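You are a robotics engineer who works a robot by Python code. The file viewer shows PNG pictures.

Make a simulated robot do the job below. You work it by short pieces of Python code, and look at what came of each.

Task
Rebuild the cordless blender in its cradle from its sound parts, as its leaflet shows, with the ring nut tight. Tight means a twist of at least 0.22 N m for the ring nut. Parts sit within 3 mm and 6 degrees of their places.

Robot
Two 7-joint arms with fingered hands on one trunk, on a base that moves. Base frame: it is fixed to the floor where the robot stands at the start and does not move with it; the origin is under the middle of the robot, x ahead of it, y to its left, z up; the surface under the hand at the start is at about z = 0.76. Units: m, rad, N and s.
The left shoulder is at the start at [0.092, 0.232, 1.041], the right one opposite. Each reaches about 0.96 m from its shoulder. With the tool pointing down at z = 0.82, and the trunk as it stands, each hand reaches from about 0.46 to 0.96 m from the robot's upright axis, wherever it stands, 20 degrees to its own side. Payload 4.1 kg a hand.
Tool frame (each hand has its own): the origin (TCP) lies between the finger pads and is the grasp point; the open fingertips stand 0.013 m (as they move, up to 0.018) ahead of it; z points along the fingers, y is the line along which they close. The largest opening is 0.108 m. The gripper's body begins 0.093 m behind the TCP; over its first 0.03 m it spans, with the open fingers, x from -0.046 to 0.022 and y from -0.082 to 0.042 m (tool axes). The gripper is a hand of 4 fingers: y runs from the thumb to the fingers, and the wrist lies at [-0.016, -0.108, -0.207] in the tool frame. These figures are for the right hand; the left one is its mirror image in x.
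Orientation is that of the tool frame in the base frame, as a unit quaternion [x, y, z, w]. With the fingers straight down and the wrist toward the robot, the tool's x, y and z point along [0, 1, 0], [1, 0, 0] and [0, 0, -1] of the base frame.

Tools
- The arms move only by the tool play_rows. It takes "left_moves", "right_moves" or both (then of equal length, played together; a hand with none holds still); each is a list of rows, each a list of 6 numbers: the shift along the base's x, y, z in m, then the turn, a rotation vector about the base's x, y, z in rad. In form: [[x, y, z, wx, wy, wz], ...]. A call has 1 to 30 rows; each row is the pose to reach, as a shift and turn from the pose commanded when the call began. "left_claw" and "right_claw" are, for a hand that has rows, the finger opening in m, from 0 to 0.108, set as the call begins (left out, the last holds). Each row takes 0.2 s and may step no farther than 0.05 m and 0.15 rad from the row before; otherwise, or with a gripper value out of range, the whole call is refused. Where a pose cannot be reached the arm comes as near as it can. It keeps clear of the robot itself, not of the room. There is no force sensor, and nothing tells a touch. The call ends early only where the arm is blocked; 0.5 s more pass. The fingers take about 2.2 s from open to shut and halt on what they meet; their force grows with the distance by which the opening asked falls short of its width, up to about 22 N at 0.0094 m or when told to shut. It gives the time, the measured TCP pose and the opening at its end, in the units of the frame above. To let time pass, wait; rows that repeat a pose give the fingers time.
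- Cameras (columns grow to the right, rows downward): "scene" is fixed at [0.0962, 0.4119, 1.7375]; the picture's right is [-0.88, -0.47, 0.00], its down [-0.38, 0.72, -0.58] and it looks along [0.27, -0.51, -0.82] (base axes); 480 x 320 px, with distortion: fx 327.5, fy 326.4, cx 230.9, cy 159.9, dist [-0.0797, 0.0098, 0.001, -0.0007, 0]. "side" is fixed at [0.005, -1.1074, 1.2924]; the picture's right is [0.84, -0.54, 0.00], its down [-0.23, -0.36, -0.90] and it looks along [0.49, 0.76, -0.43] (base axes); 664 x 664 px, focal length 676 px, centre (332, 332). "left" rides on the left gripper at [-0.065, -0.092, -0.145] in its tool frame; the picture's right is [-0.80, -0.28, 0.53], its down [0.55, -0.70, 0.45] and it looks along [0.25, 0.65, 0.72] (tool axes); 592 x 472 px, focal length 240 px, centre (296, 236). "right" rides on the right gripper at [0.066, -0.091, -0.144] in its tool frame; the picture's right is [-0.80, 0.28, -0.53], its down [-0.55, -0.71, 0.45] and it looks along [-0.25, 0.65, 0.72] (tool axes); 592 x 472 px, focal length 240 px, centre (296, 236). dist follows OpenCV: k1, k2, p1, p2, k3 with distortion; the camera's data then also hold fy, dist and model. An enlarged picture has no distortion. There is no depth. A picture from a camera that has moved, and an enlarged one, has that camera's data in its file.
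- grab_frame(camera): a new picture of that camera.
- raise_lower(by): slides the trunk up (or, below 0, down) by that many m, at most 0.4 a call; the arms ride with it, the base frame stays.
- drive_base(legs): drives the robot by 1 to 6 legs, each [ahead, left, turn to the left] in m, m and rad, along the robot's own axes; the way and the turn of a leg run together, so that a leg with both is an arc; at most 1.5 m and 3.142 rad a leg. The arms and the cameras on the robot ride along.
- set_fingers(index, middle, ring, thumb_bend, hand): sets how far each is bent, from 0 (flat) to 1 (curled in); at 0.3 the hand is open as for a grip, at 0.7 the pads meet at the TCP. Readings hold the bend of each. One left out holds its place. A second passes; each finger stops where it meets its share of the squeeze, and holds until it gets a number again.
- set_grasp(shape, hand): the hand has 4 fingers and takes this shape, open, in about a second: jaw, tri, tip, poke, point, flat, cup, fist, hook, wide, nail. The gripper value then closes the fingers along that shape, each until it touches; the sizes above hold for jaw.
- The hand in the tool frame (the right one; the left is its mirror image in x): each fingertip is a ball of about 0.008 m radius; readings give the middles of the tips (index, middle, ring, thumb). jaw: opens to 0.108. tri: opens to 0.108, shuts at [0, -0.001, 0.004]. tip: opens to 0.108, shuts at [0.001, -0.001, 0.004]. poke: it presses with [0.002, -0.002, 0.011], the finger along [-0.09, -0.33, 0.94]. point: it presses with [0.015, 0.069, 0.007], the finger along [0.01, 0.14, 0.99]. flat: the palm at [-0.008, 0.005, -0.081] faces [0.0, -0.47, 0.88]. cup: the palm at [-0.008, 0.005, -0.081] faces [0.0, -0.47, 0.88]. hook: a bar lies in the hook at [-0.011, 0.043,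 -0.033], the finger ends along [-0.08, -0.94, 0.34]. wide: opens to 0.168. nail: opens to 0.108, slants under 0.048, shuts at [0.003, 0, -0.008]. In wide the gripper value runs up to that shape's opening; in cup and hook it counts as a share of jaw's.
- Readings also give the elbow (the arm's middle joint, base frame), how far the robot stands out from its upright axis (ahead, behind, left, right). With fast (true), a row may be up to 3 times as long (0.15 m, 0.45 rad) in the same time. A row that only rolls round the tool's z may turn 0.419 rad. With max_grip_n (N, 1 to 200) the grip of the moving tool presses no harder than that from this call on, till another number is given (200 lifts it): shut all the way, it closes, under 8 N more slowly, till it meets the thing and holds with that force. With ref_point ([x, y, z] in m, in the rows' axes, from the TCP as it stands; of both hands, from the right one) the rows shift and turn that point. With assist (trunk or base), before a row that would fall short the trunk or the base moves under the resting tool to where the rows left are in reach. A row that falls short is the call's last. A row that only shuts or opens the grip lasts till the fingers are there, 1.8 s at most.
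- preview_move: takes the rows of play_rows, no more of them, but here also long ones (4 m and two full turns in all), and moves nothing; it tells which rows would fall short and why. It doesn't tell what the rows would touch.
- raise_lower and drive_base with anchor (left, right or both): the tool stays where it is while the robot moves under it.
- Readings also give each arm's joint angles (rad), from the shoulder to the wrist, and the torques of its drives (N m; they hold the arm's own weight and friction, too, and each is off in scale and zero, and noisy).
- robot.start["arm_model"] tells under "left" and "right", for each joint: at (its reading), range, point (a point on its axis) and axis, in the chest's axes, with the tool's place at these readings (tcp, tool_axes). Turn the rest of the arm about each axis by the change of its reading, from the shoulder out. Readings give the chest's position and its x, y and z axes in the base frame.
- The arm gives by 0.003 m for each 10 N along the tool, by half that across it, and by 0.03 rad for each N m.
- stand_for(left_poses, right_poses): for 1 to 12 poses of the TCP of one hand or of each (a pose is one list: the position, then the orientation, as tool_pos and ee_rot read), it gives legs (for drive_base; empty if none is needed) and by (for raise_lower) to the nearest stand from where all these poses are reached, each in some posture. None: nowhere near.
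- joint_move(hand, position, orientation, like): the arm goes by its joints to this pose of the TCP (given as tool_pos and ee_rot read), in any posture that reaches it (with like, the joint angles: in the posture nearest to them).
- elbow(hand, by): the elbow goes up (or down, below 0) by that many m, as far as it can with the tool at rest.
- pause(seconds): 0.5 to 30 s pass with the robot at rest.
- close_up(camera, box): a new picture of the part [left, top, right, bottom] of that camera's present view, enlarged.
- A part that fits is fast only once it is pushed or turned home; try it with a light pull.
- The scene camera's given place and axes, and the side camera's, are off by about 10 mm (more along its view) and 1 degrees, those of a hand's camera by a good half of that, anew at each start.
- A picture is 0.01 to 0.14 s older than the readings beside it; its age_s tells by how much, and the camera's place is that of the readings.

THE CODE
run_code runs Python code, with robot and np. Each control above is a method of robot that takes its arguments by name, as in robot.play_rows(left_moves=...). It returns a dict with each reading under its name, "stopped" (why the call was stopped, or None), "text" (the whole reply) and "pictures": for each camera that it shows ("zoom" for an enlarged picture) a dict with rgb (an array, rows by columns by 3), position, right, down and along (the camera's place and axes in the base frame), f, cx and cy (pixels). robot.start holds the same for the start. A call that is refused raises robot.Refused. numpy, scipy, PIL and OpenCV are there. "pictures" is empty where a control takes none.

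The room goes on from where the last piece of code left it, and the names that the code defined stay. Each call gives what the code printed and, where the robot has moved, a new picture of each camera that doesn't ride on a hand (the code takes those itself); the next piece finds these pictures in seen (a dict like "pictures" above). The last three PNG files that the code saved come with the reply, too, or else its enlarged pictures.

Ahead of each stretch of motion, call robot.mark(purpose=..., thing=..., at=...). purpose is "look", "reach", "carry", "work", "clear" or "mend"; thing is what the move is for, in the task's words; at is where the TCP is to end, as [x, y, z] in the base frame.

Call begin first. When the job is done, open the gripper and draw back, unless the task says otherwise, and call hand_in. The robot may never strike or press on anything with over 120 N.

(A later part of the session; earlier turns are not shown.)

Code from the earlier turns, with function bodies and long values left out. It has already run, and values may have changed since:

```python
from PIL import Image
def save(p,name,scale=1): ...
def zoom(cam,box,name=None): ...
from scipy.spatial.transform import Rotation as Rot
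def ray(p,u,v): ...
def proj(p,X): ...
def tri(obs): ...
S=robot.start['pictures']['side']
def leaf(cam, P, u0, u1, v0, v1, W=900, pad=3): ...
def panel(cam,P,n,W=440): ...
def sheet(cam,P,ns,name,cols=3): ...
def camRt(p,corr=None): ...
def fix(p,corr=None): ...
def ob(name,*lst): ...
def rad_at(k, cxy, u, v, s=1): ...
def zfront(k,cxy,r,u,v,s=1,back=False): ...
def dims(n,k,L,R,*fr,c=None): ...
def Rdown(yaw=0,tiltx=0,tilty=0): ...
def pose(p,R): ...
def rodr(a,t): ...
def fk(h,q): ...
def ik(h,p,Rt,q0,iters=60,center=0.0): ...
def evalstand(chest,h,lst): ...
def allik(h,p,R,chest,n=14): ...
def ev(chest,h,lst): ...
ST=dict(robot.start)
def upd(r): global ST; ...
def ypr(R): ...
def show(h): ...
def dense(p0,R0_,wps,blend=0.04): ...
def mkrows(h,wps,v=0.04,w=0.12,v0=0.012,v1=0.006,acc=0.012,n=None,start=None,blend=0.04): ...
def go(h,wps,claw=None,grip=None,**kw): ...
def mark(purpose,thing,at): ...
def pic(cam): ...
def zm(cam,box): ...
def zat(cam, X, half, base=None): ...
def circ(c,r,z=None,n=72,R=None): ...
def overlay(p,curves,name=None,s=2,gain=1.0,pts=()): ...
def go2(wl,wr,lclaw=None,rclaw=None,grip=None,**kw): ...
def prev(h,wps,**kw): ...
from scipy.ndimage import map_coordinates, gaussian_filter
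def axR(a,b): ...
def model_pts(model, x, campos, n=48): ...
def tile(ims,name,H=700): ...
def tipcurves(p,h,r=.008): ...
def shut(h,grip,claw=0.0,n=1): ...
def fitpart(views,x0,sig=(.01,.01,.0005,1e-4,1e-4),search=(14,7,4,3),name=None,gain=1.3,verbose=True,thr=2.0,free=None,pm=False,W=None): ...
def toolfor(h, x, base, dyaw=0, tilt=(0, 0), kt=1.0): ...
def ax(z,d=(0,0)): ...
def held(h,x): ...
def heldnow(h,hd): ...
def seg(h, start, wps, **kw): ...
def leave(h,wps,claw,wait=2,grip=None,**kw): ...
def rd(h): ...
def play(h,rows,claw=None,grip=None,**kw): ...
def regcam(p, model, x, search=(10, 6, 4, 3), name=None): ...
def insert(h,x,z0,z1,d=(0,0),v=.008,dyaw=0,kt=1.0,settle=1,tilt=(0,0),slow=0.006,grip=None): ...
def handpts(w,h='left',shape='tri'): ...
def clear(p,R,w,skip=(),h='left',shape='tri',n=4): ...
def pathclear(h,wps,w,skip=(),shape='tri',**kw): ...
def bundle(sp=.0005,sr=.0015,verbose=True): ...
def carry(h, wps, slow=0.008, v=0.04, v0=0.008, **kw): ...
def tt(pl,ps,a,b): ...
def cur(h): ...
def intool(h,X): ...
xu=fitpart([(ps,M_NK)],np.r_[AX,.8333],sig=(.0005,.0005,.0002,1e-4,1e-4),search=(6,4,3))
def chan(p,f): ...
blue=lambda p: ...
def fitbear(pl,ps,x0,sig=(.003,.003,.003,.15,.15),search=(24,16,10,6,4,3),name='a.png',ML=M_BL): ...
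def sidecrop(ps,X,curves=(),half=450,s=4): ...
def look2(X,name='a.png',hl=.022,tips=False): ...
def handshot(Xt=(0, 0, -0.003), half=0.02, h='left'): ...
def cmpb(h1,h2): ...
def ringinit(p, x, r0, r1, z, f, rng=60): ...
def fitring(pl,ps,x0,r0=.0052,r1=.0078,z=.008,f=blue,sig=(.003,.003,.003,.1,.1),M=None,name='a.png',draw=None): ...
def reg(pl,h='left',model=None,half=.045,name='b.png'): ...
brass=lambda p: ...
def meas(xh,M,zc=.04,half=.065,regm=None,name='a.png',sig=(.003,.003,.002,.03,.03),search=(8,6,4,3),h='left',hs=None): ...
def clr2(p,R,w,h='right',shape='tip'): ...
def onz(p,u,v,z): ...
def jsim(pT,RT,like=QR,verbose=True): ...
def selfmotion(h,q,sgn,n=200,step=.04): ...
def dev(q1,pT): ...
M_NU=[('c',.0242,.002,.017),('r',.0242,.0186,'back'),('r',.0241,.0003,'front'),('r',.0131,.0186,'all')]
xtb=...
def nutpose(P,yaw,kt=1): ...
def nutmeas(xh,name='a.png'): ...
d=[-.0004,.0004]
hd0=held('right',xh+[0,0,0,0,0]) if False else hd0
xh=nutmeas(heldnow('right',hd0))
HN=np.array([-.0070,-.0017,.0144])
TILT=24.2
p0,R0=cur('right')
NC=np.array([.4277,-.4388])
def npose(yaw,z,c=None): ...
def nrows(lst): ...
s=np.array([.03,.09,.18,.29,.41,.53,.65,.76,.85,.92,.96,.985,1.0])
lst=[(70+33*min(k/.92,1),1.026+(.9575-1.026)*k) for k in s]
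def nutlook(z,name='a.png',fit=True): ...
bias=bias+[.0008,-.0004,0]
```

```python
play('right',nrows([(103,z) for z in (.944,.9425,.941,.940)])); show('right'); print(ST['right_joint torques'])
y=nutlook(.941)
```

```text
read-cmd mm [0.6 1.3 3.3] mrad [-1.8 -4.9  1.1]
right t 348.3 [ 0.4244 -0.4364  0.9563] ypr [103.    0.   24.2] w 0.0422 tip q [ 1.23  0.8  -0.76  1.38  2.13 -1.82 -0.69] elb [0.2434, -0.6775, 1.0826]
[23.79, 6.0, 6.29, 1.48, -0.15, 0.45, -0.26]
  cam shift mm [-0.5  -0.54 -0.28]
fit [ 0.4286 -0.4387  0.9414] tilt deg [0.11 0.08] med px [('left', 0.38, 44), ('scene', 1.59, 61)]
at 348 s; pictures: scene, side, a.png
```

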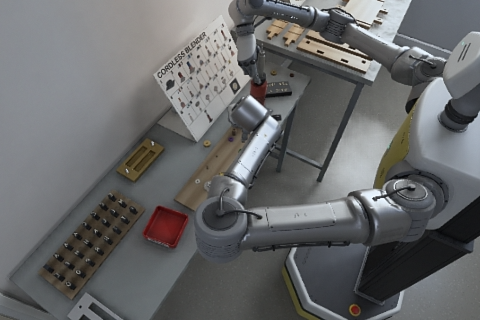

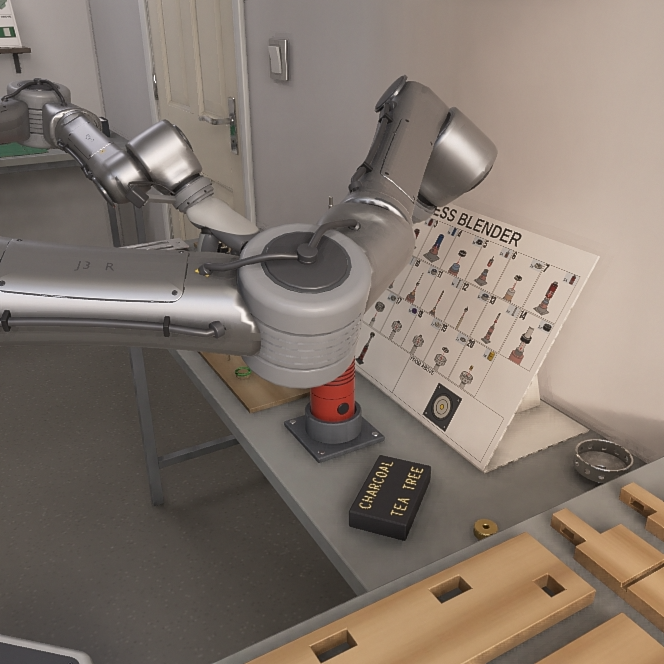

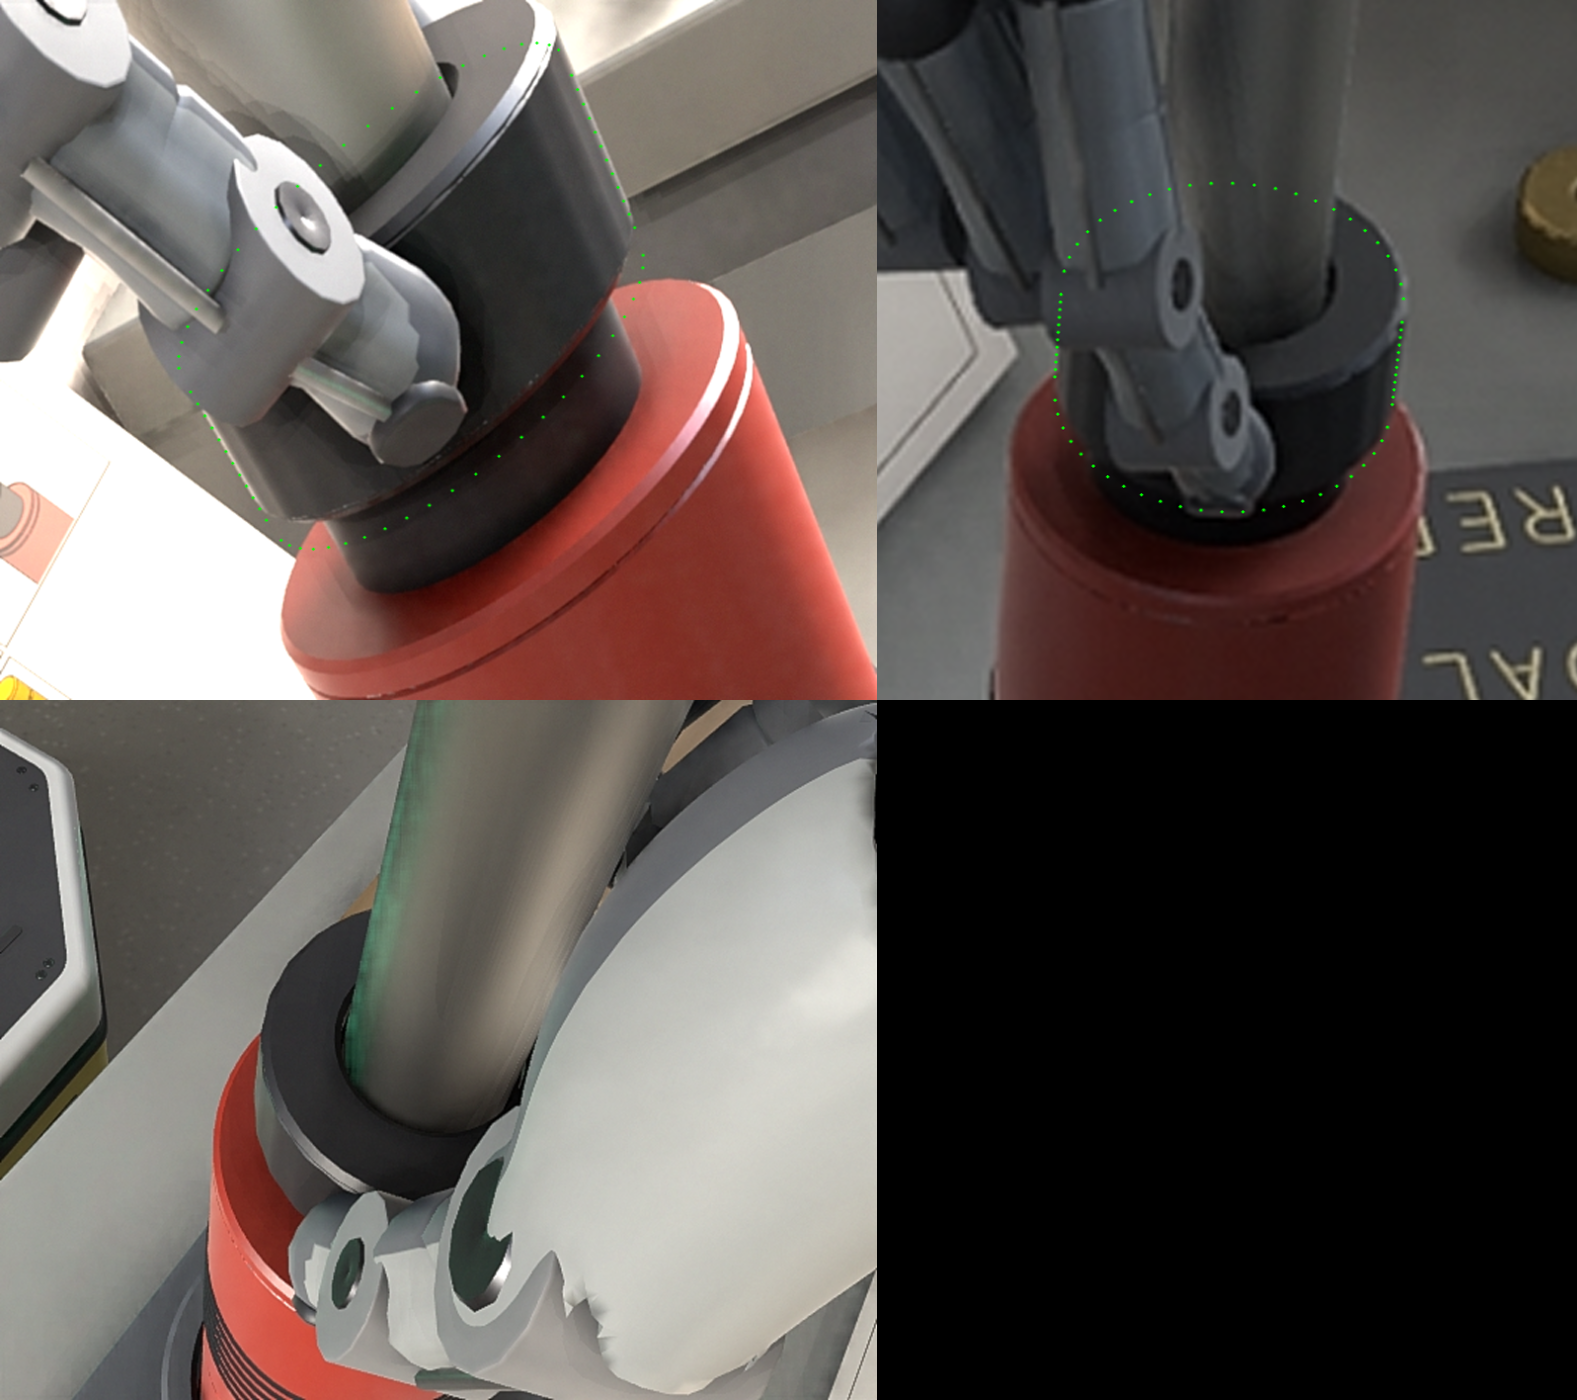

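```python
bb=fix(pic('left')); u,v=proj(bb,ax(.946)); hh=240*.04/((ax(.946)-bb['position'])@bb['along']); hw=hh*592/472; v=max(v,hh); NBOX=[u-hw,v-hh,u+hw,v+hh]
def gauge(name='a.png',extra=True):
    pl=zm('left',NBOX); regcam(pl,[('r',.0297,.0977,(-100,100)),('c',.03,.06,.094)],xu,search=(8,5,3)); q=fix(pl)
    g_=gaussian_filter(np.sqrt(pl['rgb'].astype(float)),(1,1,0)); M=[('r',.0242,.0004,(-85,85)),('r',.0236,.0191,(75,135))]
    zs=np.arange(.932,.950,.0001); sc=[]
    for z in zs:
        P,T=model_pts(M,np.r_[.4281,-.4379,z,0,0],q['position']); a=proj(q,P+[0,0,.0003])-.5; b=proj(q,P-[0,0,.0003])-.5
        sm=lambda X:np.stack([map_coordinates(g_[...,c_],[X[:,1],X[:,0]],order=1,mode='nearest') for c_ in range(3)],-1)
        sc.append(np.minimum(np.linalg.norm(sm(a)-sm(b),axis=1),4).mean())
    z=zs[np.argmax(sc)]; print('nut bottom z %.4f score %.2f'%(z,max(sc)))
    ims=[overlay(pl,[model_pts(M,np.r_[.4281,-.4379,z,0,0],q['position'])[0]],s=1.5,gain=1.8)]
    if extra:
        ps=zat('side',ax(.82),.04); a=np.radians(-94); ims.append(overlay(ps,[],s=1,pts=[ax(.8135)+[.031*np.cos(a),.031*np.sin(a),0]]))
    tile(ims,name); return z
def twist(h='right',ref=None):
    # wrench at the tool that best explains the change of the joint torques
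    q=np.array(ST[h+'_joint angles']); x_,R_,a_,pt_=fk(h,q); J=np.vstack([np.cross(a_,x_-pt_).T,a_.T]); return q,np.array(ST[h+'_joint torques']),J
z0=gauge('b.png'); NL=[(103,z0,twist())]
mark('work','ring nut',npose(103,.94)[0])
play('right',nrows([(yw,.9422) for yw in (101,97,91,84,77,70,63,57,53)])); show('right'); print(ST['right_joint torques'],ST['right_fingertips'])
z=gauge(); NL.append((53,z,twist()))
```

```text
cam shift mm [-0.51 -0.49 -0.27]
nut bottom z 0.9458 score 1.66
  read-cmd mm [-0.9  0.5  0.6] mrad [ 2.4 -2.3 -0.4]
right t 350.6 [ 0.4259 -0.4363  0.9585] ypr [53.   0.  24.2] w 0.0404 tip q [ 1.03  1.1  -0.73  1.85  1.89 -1.18  0.09] elb [0.1615, -0.7798, 1.0847]
[21.38, 10.26, 8.78, 0.4, -0.49, 0.27, -0.09] [[0.0012, 0.0265, 0.0058], [-0.0104, -0.0027, -0.0632], [-0.0275, -0.0049, -0.0708], [-0.0032, -0.0309, 0.003]]
  cam shift mm [-0.42 -0.03 -0.51]
nut bottom z 0.9454 score 1.58
at 351 s; pictures: scene, side, b.png, a.png
```

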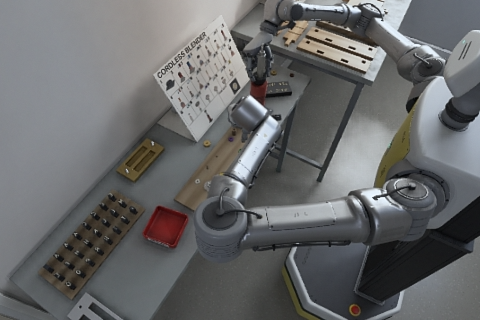

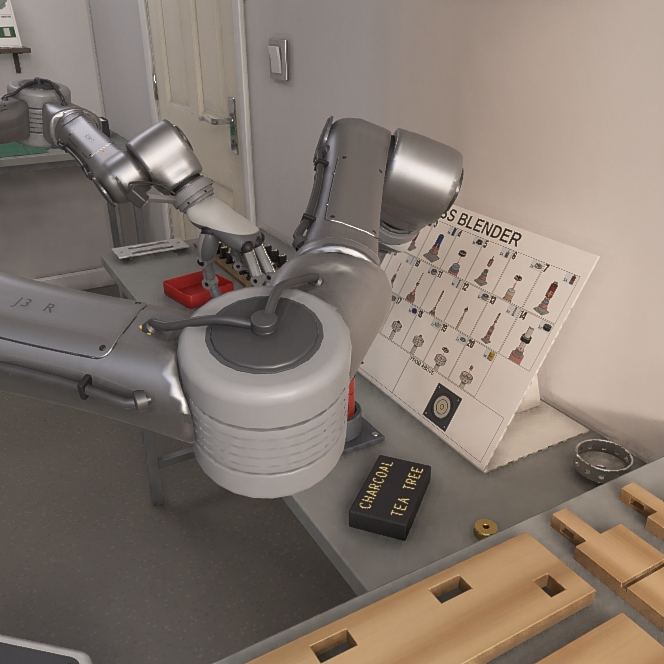

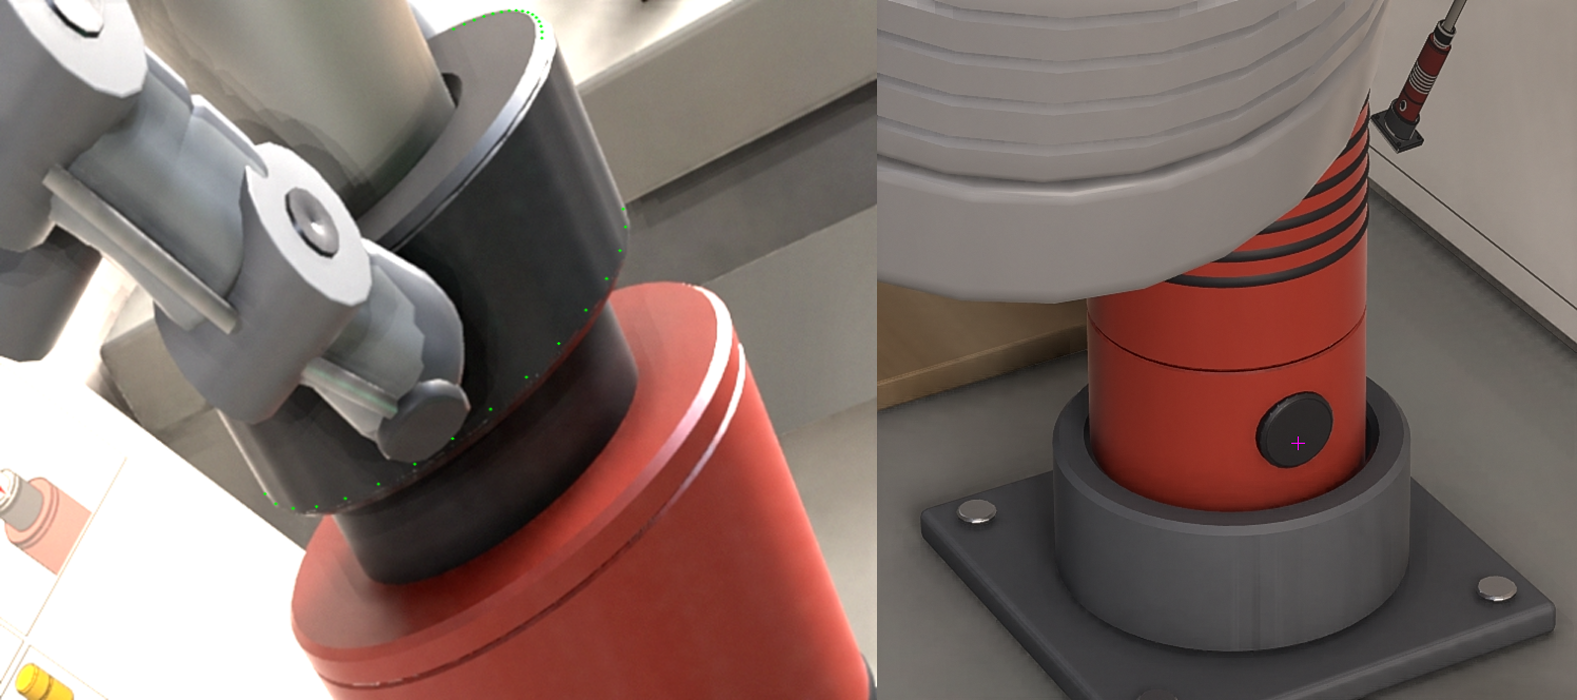

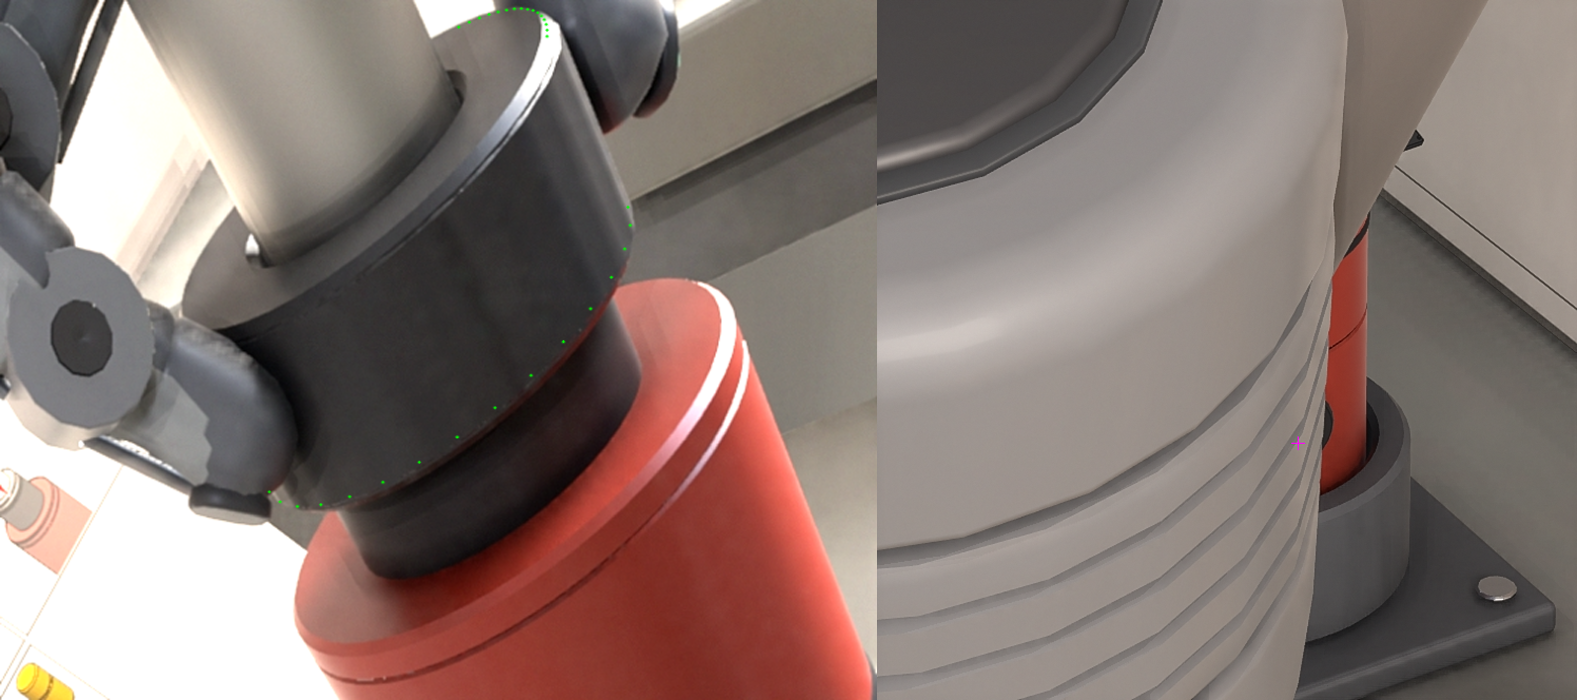

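```python
lst=[(yw,.9428) for yw in (50,45,38,31,24,17,10,3,-3,-7)]
print(robot.preview_move(right_moves=nrows(lst))['text'][:200])
play('right',nrows(lst)); show('right'); print(ST['right_joint torques'],ST['right_fingertips'])
z=gauge(); NL.append((-7,z,twist()))
```

```text
every row is in reach
right fingertips at the last pose, as now bent (base frame): [[0.453, -0.438, 0.955], [0.42, -0.472, 1.013], [0.415, -0.49, 1.013], [0.396, -0.435, 0.955]]
  read-cmd mm [-0.3 -0.1  1.2] mrad [ 1.3 -4.8  2.5]
right t 353.1 [ 0.427  -0.4377  0.9591] ypr [-7.   0.  24.2] w 0.0405 tip q [ 0.96  1.22 -0.86  2.32  0.91 -1.2   1.62] elb [0.1279, -0.8052, 1.0722]
[17.75, 9.41, 7.65, 0.21, -0.78, -0.05, -0.14] [[0.0014, 0.0261, 0.0049], [-0.0104, -0.0027, -0.0632], [-0.0275, -0.0049, -0.0708], [-0.0026, -0.0299, 0.003]]
  cam shift mm [ 0.91  1.18 -0.55]
nut bottom z 0.9343 score 0.77
at 353 s; pictures: scene, side, a.png
```

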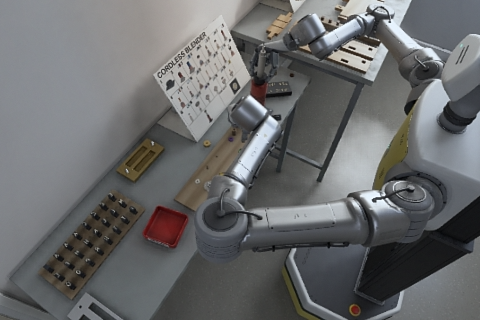

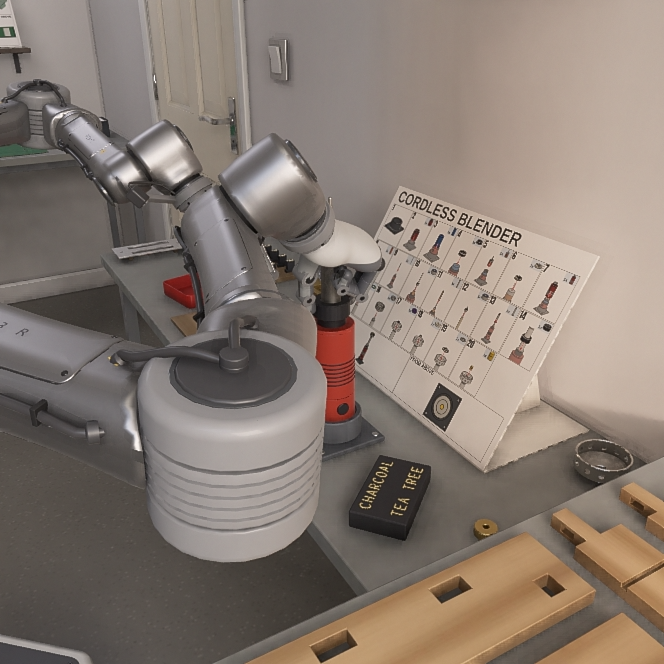

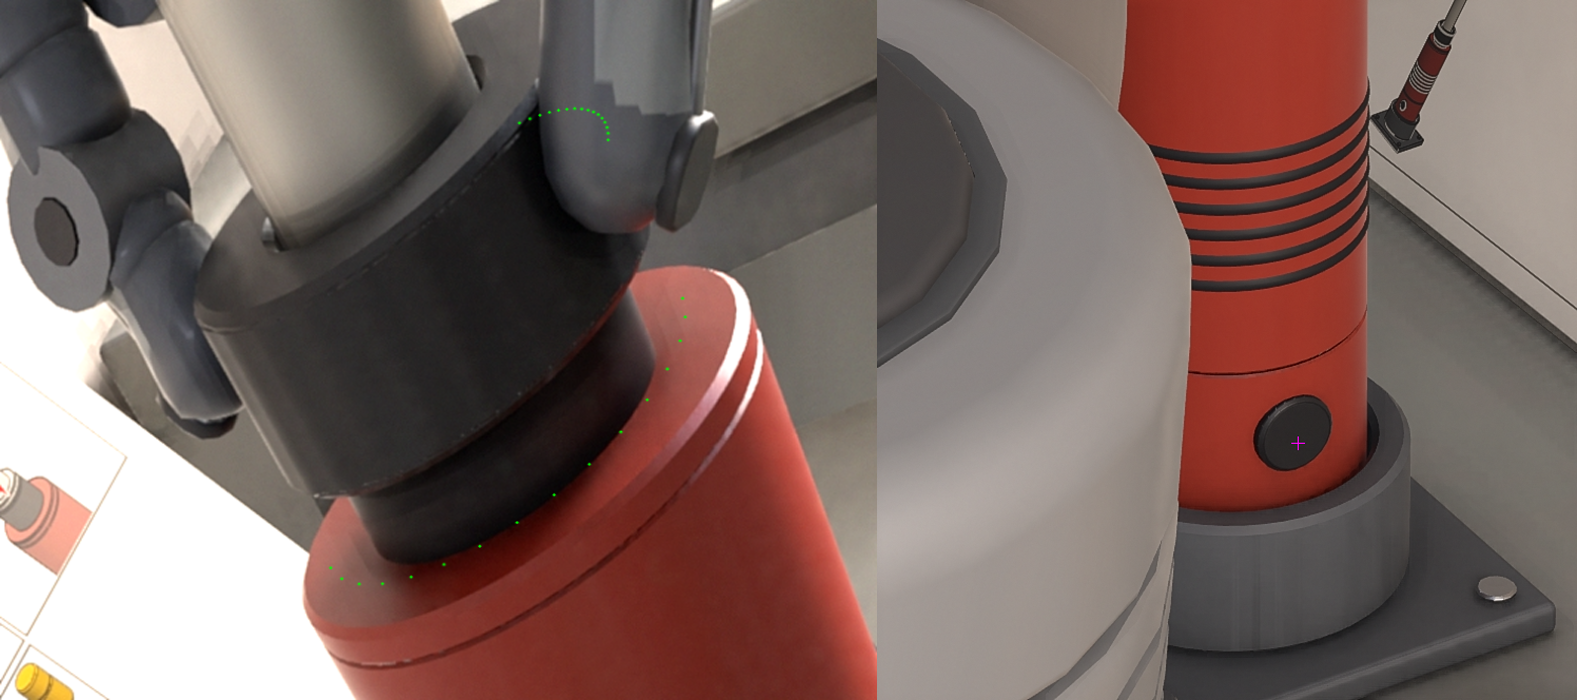

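```python
import inspect
y=nutlook(0.9445,'a.png',fit=False)
print(ST['text'])
print(len(NL)); 
print(M_NU)
S_=pic('side'); C_=pic('scene')
tile([S_['rgb'],C_['rgb']],'b.png')
```

```text
t: 353.1
left_tool_pos: [0.3879, -0.2247, 0.9007]
left_ee_rot: [0.94, 0.342, -0.002, 0.001]
left_width: 0.0501
left_shape: tri
left_bend: [0.52, 0.52, 0.95, 0.51]
left_fingertips: [[-0.0086, 0.0325, 0.0043], [0.0104, 0.0331, 0.0037], [0.0272, -0.0076, -0.0602], [0.0032, -0.032, 0.0035]]
left_joint angles: [1.388, 0.969, -1.389, 2.224, 1.026, -0.932, 0.859]
left_joint torques: [27.81, 10.15, 5.92, 0.78, -1.7, 1.18, -0.36]
left_elbow: [0.2233, 0.1954, 1.1354]
right_tool_pos: [0.4267, -0.4378, 0.9603]
right_ee_rot: [0.731, 0.649, 0.159, -0.138]
right_width: 0.0405
right_shape: tip
right_bend: [0.56, 1.0, 1.0, 0.55]
right_fingertips: [[0.0014, 0.0261, 0.0049], [-0.0104, -0.0027, -0.0632], [-0.0275, -0.0049, -0.0708], [-0.0026, -0.0299, 0.003]]
right_joint angles: [0.955, 1.216, -0.862, 2.321, 0.906, -1.204, 1.623]
right_joint torques: [17.75, 9.41, 7.65, 0.21, -0.78, -0.05, -0.14]
right_elbow: [0.1279, -0.8052, 1.0722]
right joints allow a turn about the tool's z of: [1.571, -4.189]
trunk travel left (down, up): [-0.617, 0.323]
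robot x, y, heading: [-0.1789, -0.2554, 0.0]
stands out: [0.66, 0.289, 0.525, 0.622]
chest position: [-0.1764, -0.26, 1.1041]
chest axes: [[1.0, 0.0021, -0.004], [-0.0021, 1.0, 0.0004], [0.004, -0.0004, 1.0]]
3
[('c', 0.0242, 0.002, 0.017), ('r', 0.0242, 0.0186, 'back'), ('r', 0.0241, 0.0003, 'front'), ('r', 0.0131, 0.0186, 'all')]
at 353 s; pictures: a.png, b.png
```

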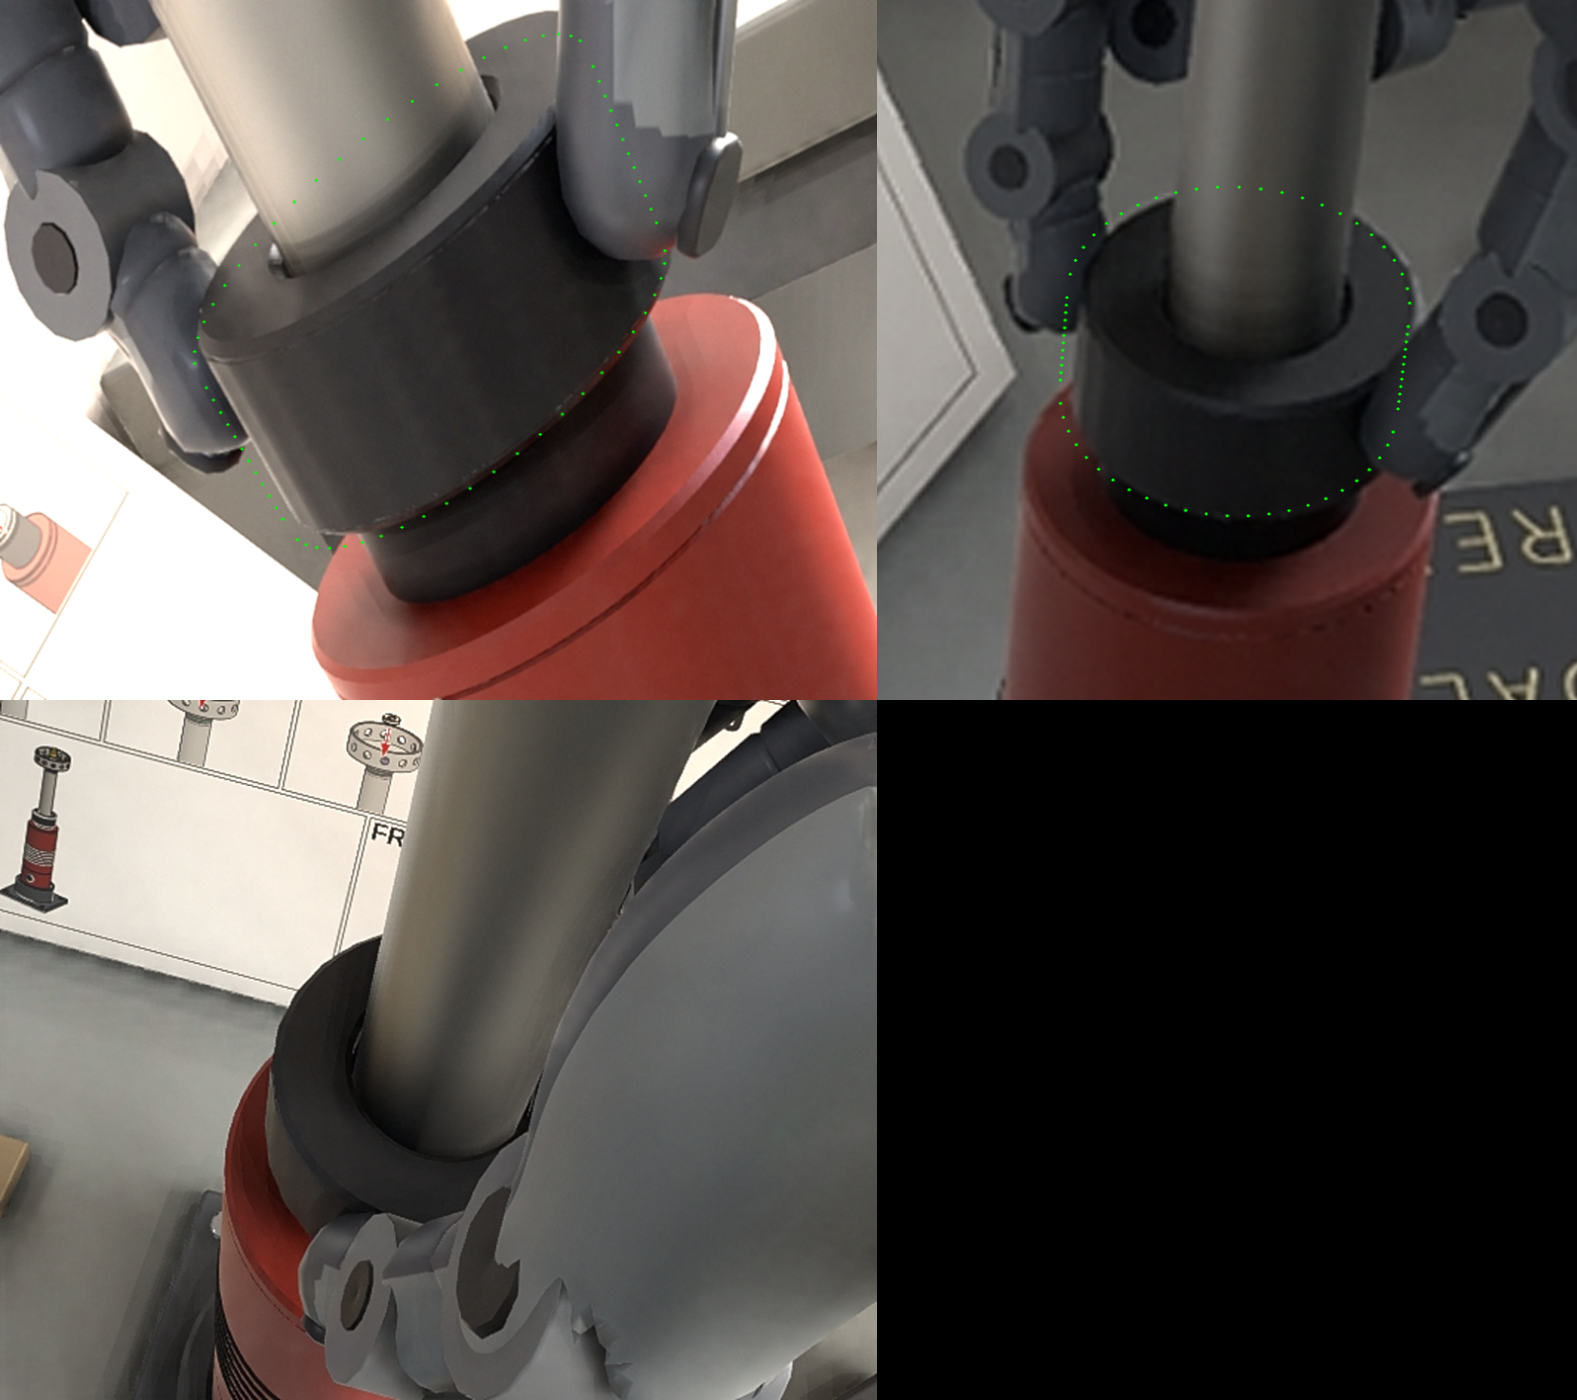

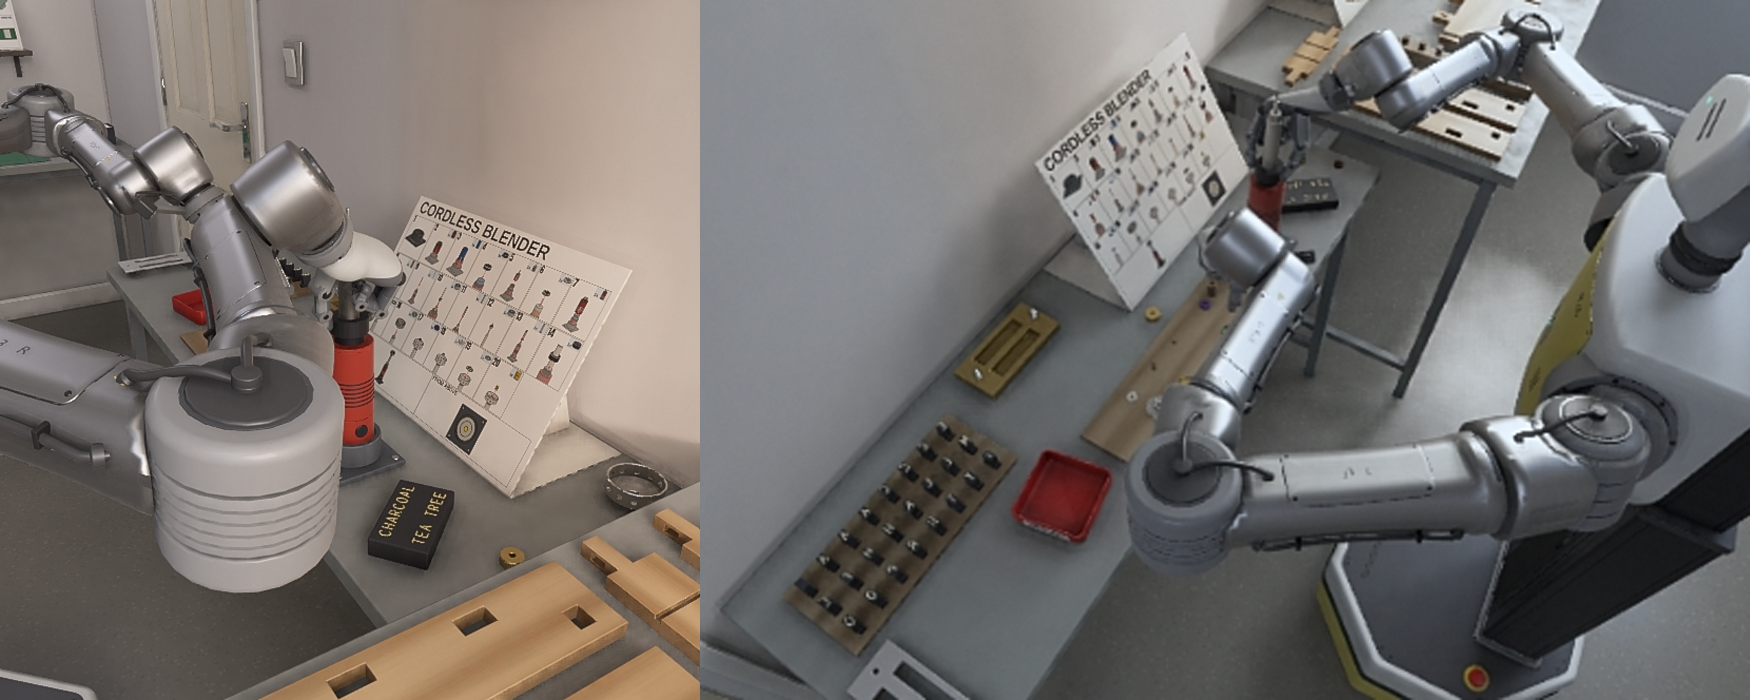

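```python
sheet('side',S,[14,15,16,17,18,19,20],'a.png',cols=3)
pr=pic('right'); Image.fromarray(pr['rgb']).resize((1184,944)).save('b.png')
```

```text
at 353 s; pictures: a.png, b.png
```

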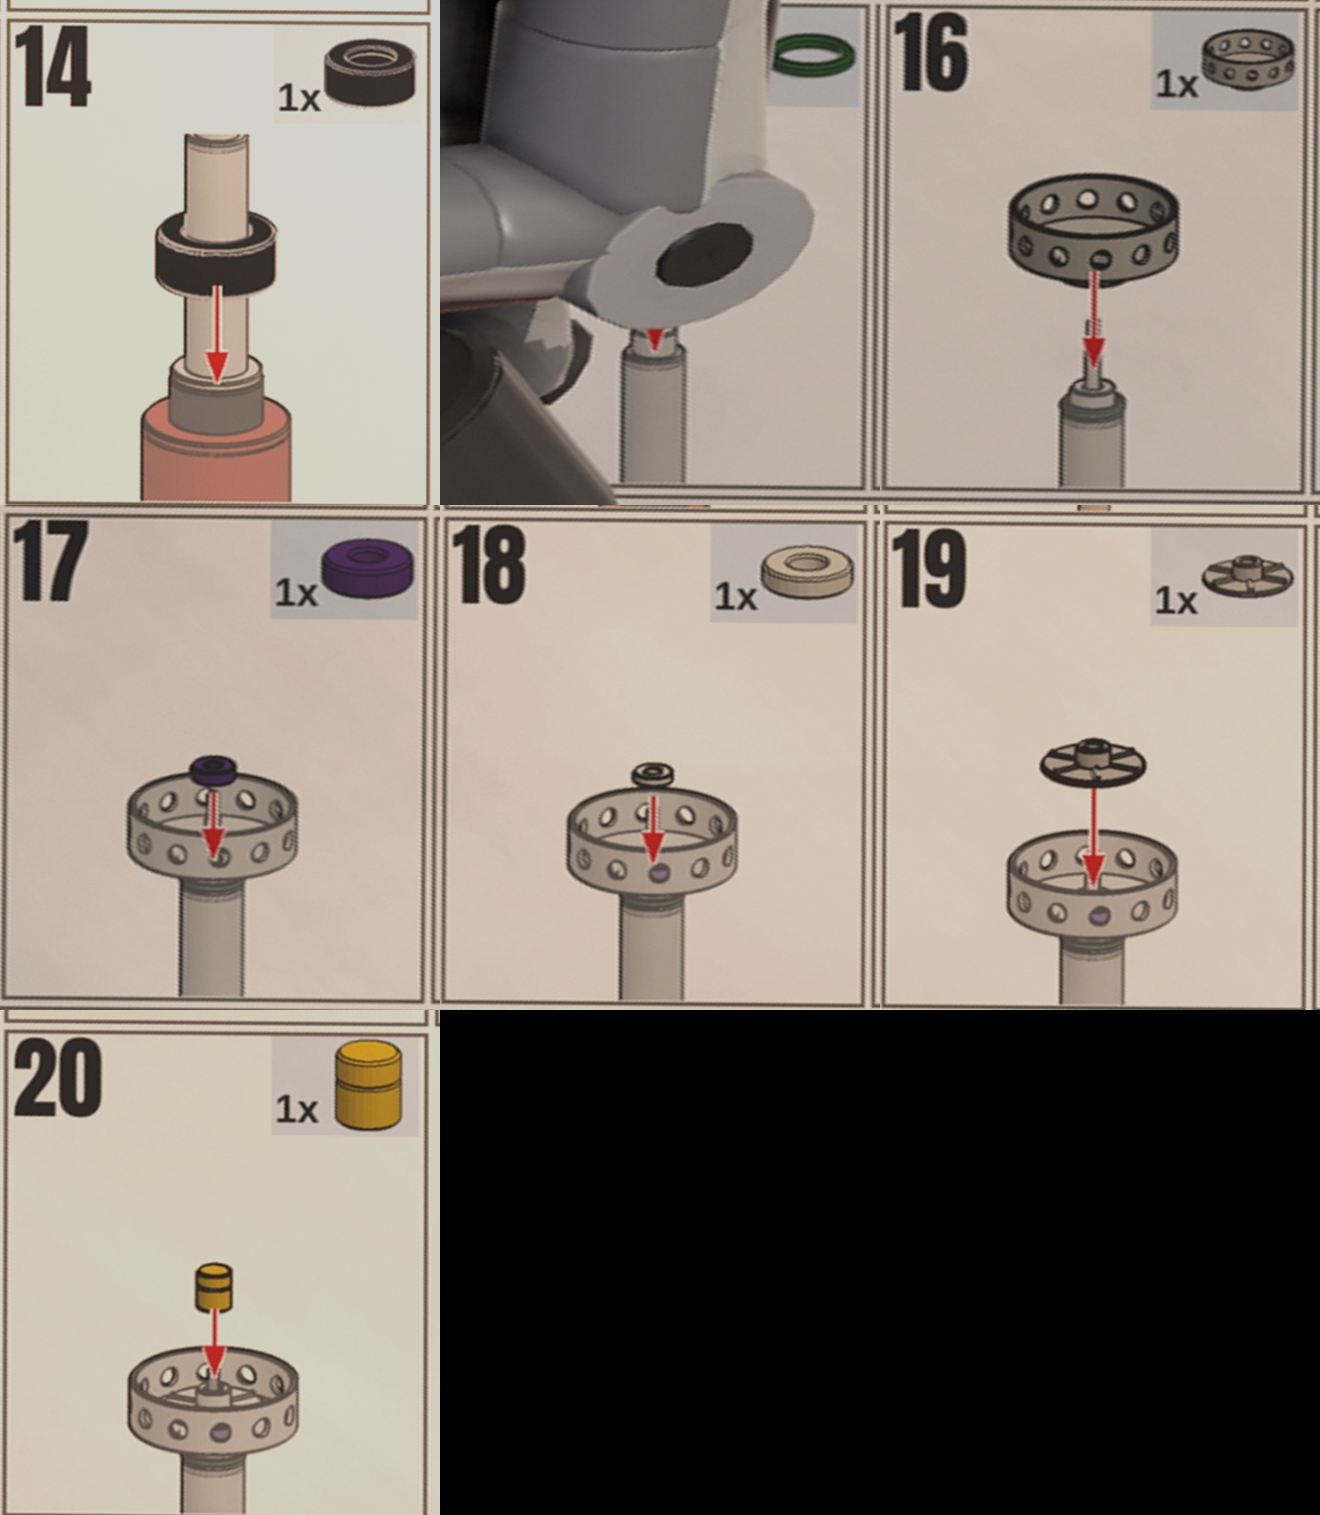

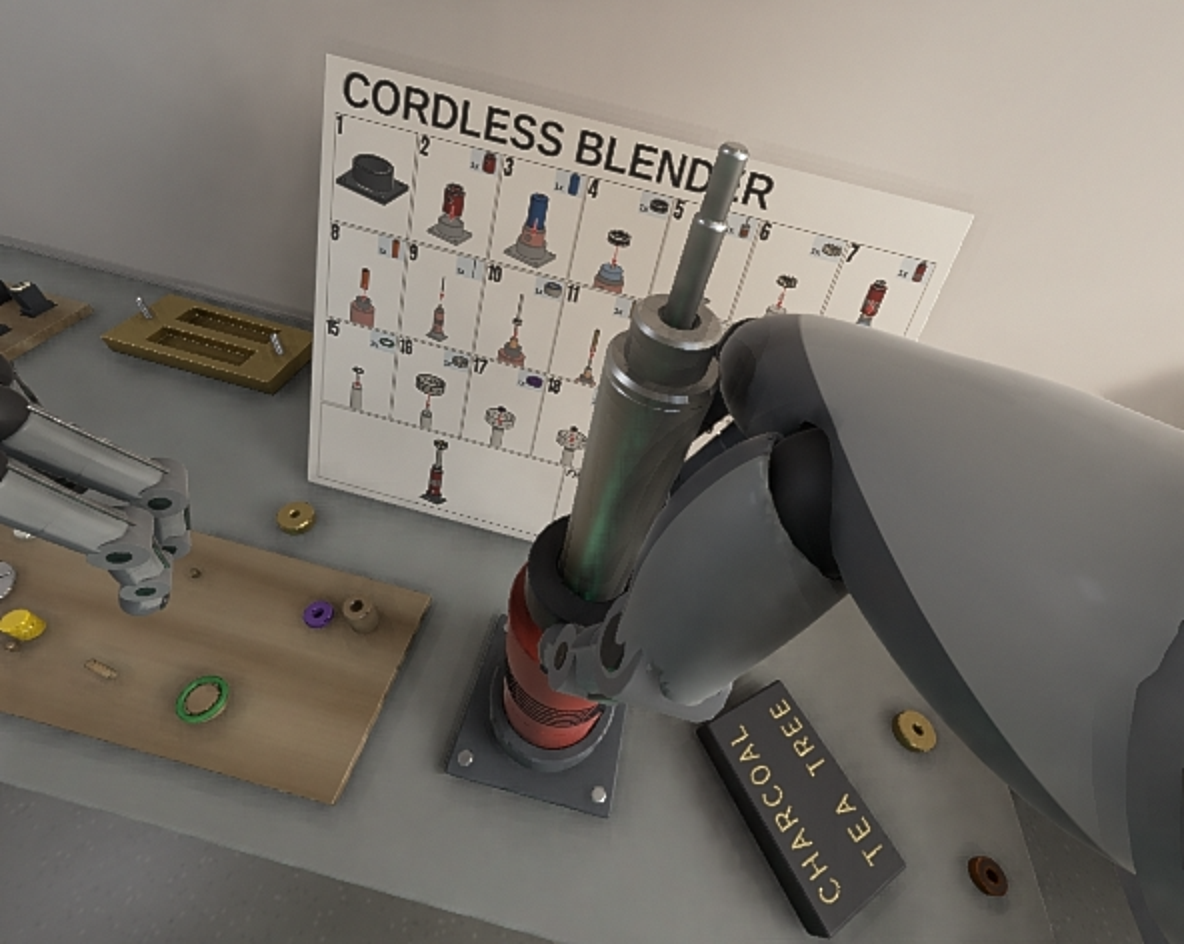

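```python
z1=zm('right',[190,212,250,260]); z2=zm('right',[170,195,269,274])
tile([z1['rgb'],z2['rgb']],'a.png')
Image.fromarray(z2['rgb']).resize((1480,1180),Image.BICUBIC).save('b.png')
z3=zm('side',[335,310,405,380]); Image.fromarray(z3['rgb']).save('c.png')
```

```text
at 353 s; pictures: a.png, b.png, c.png
```

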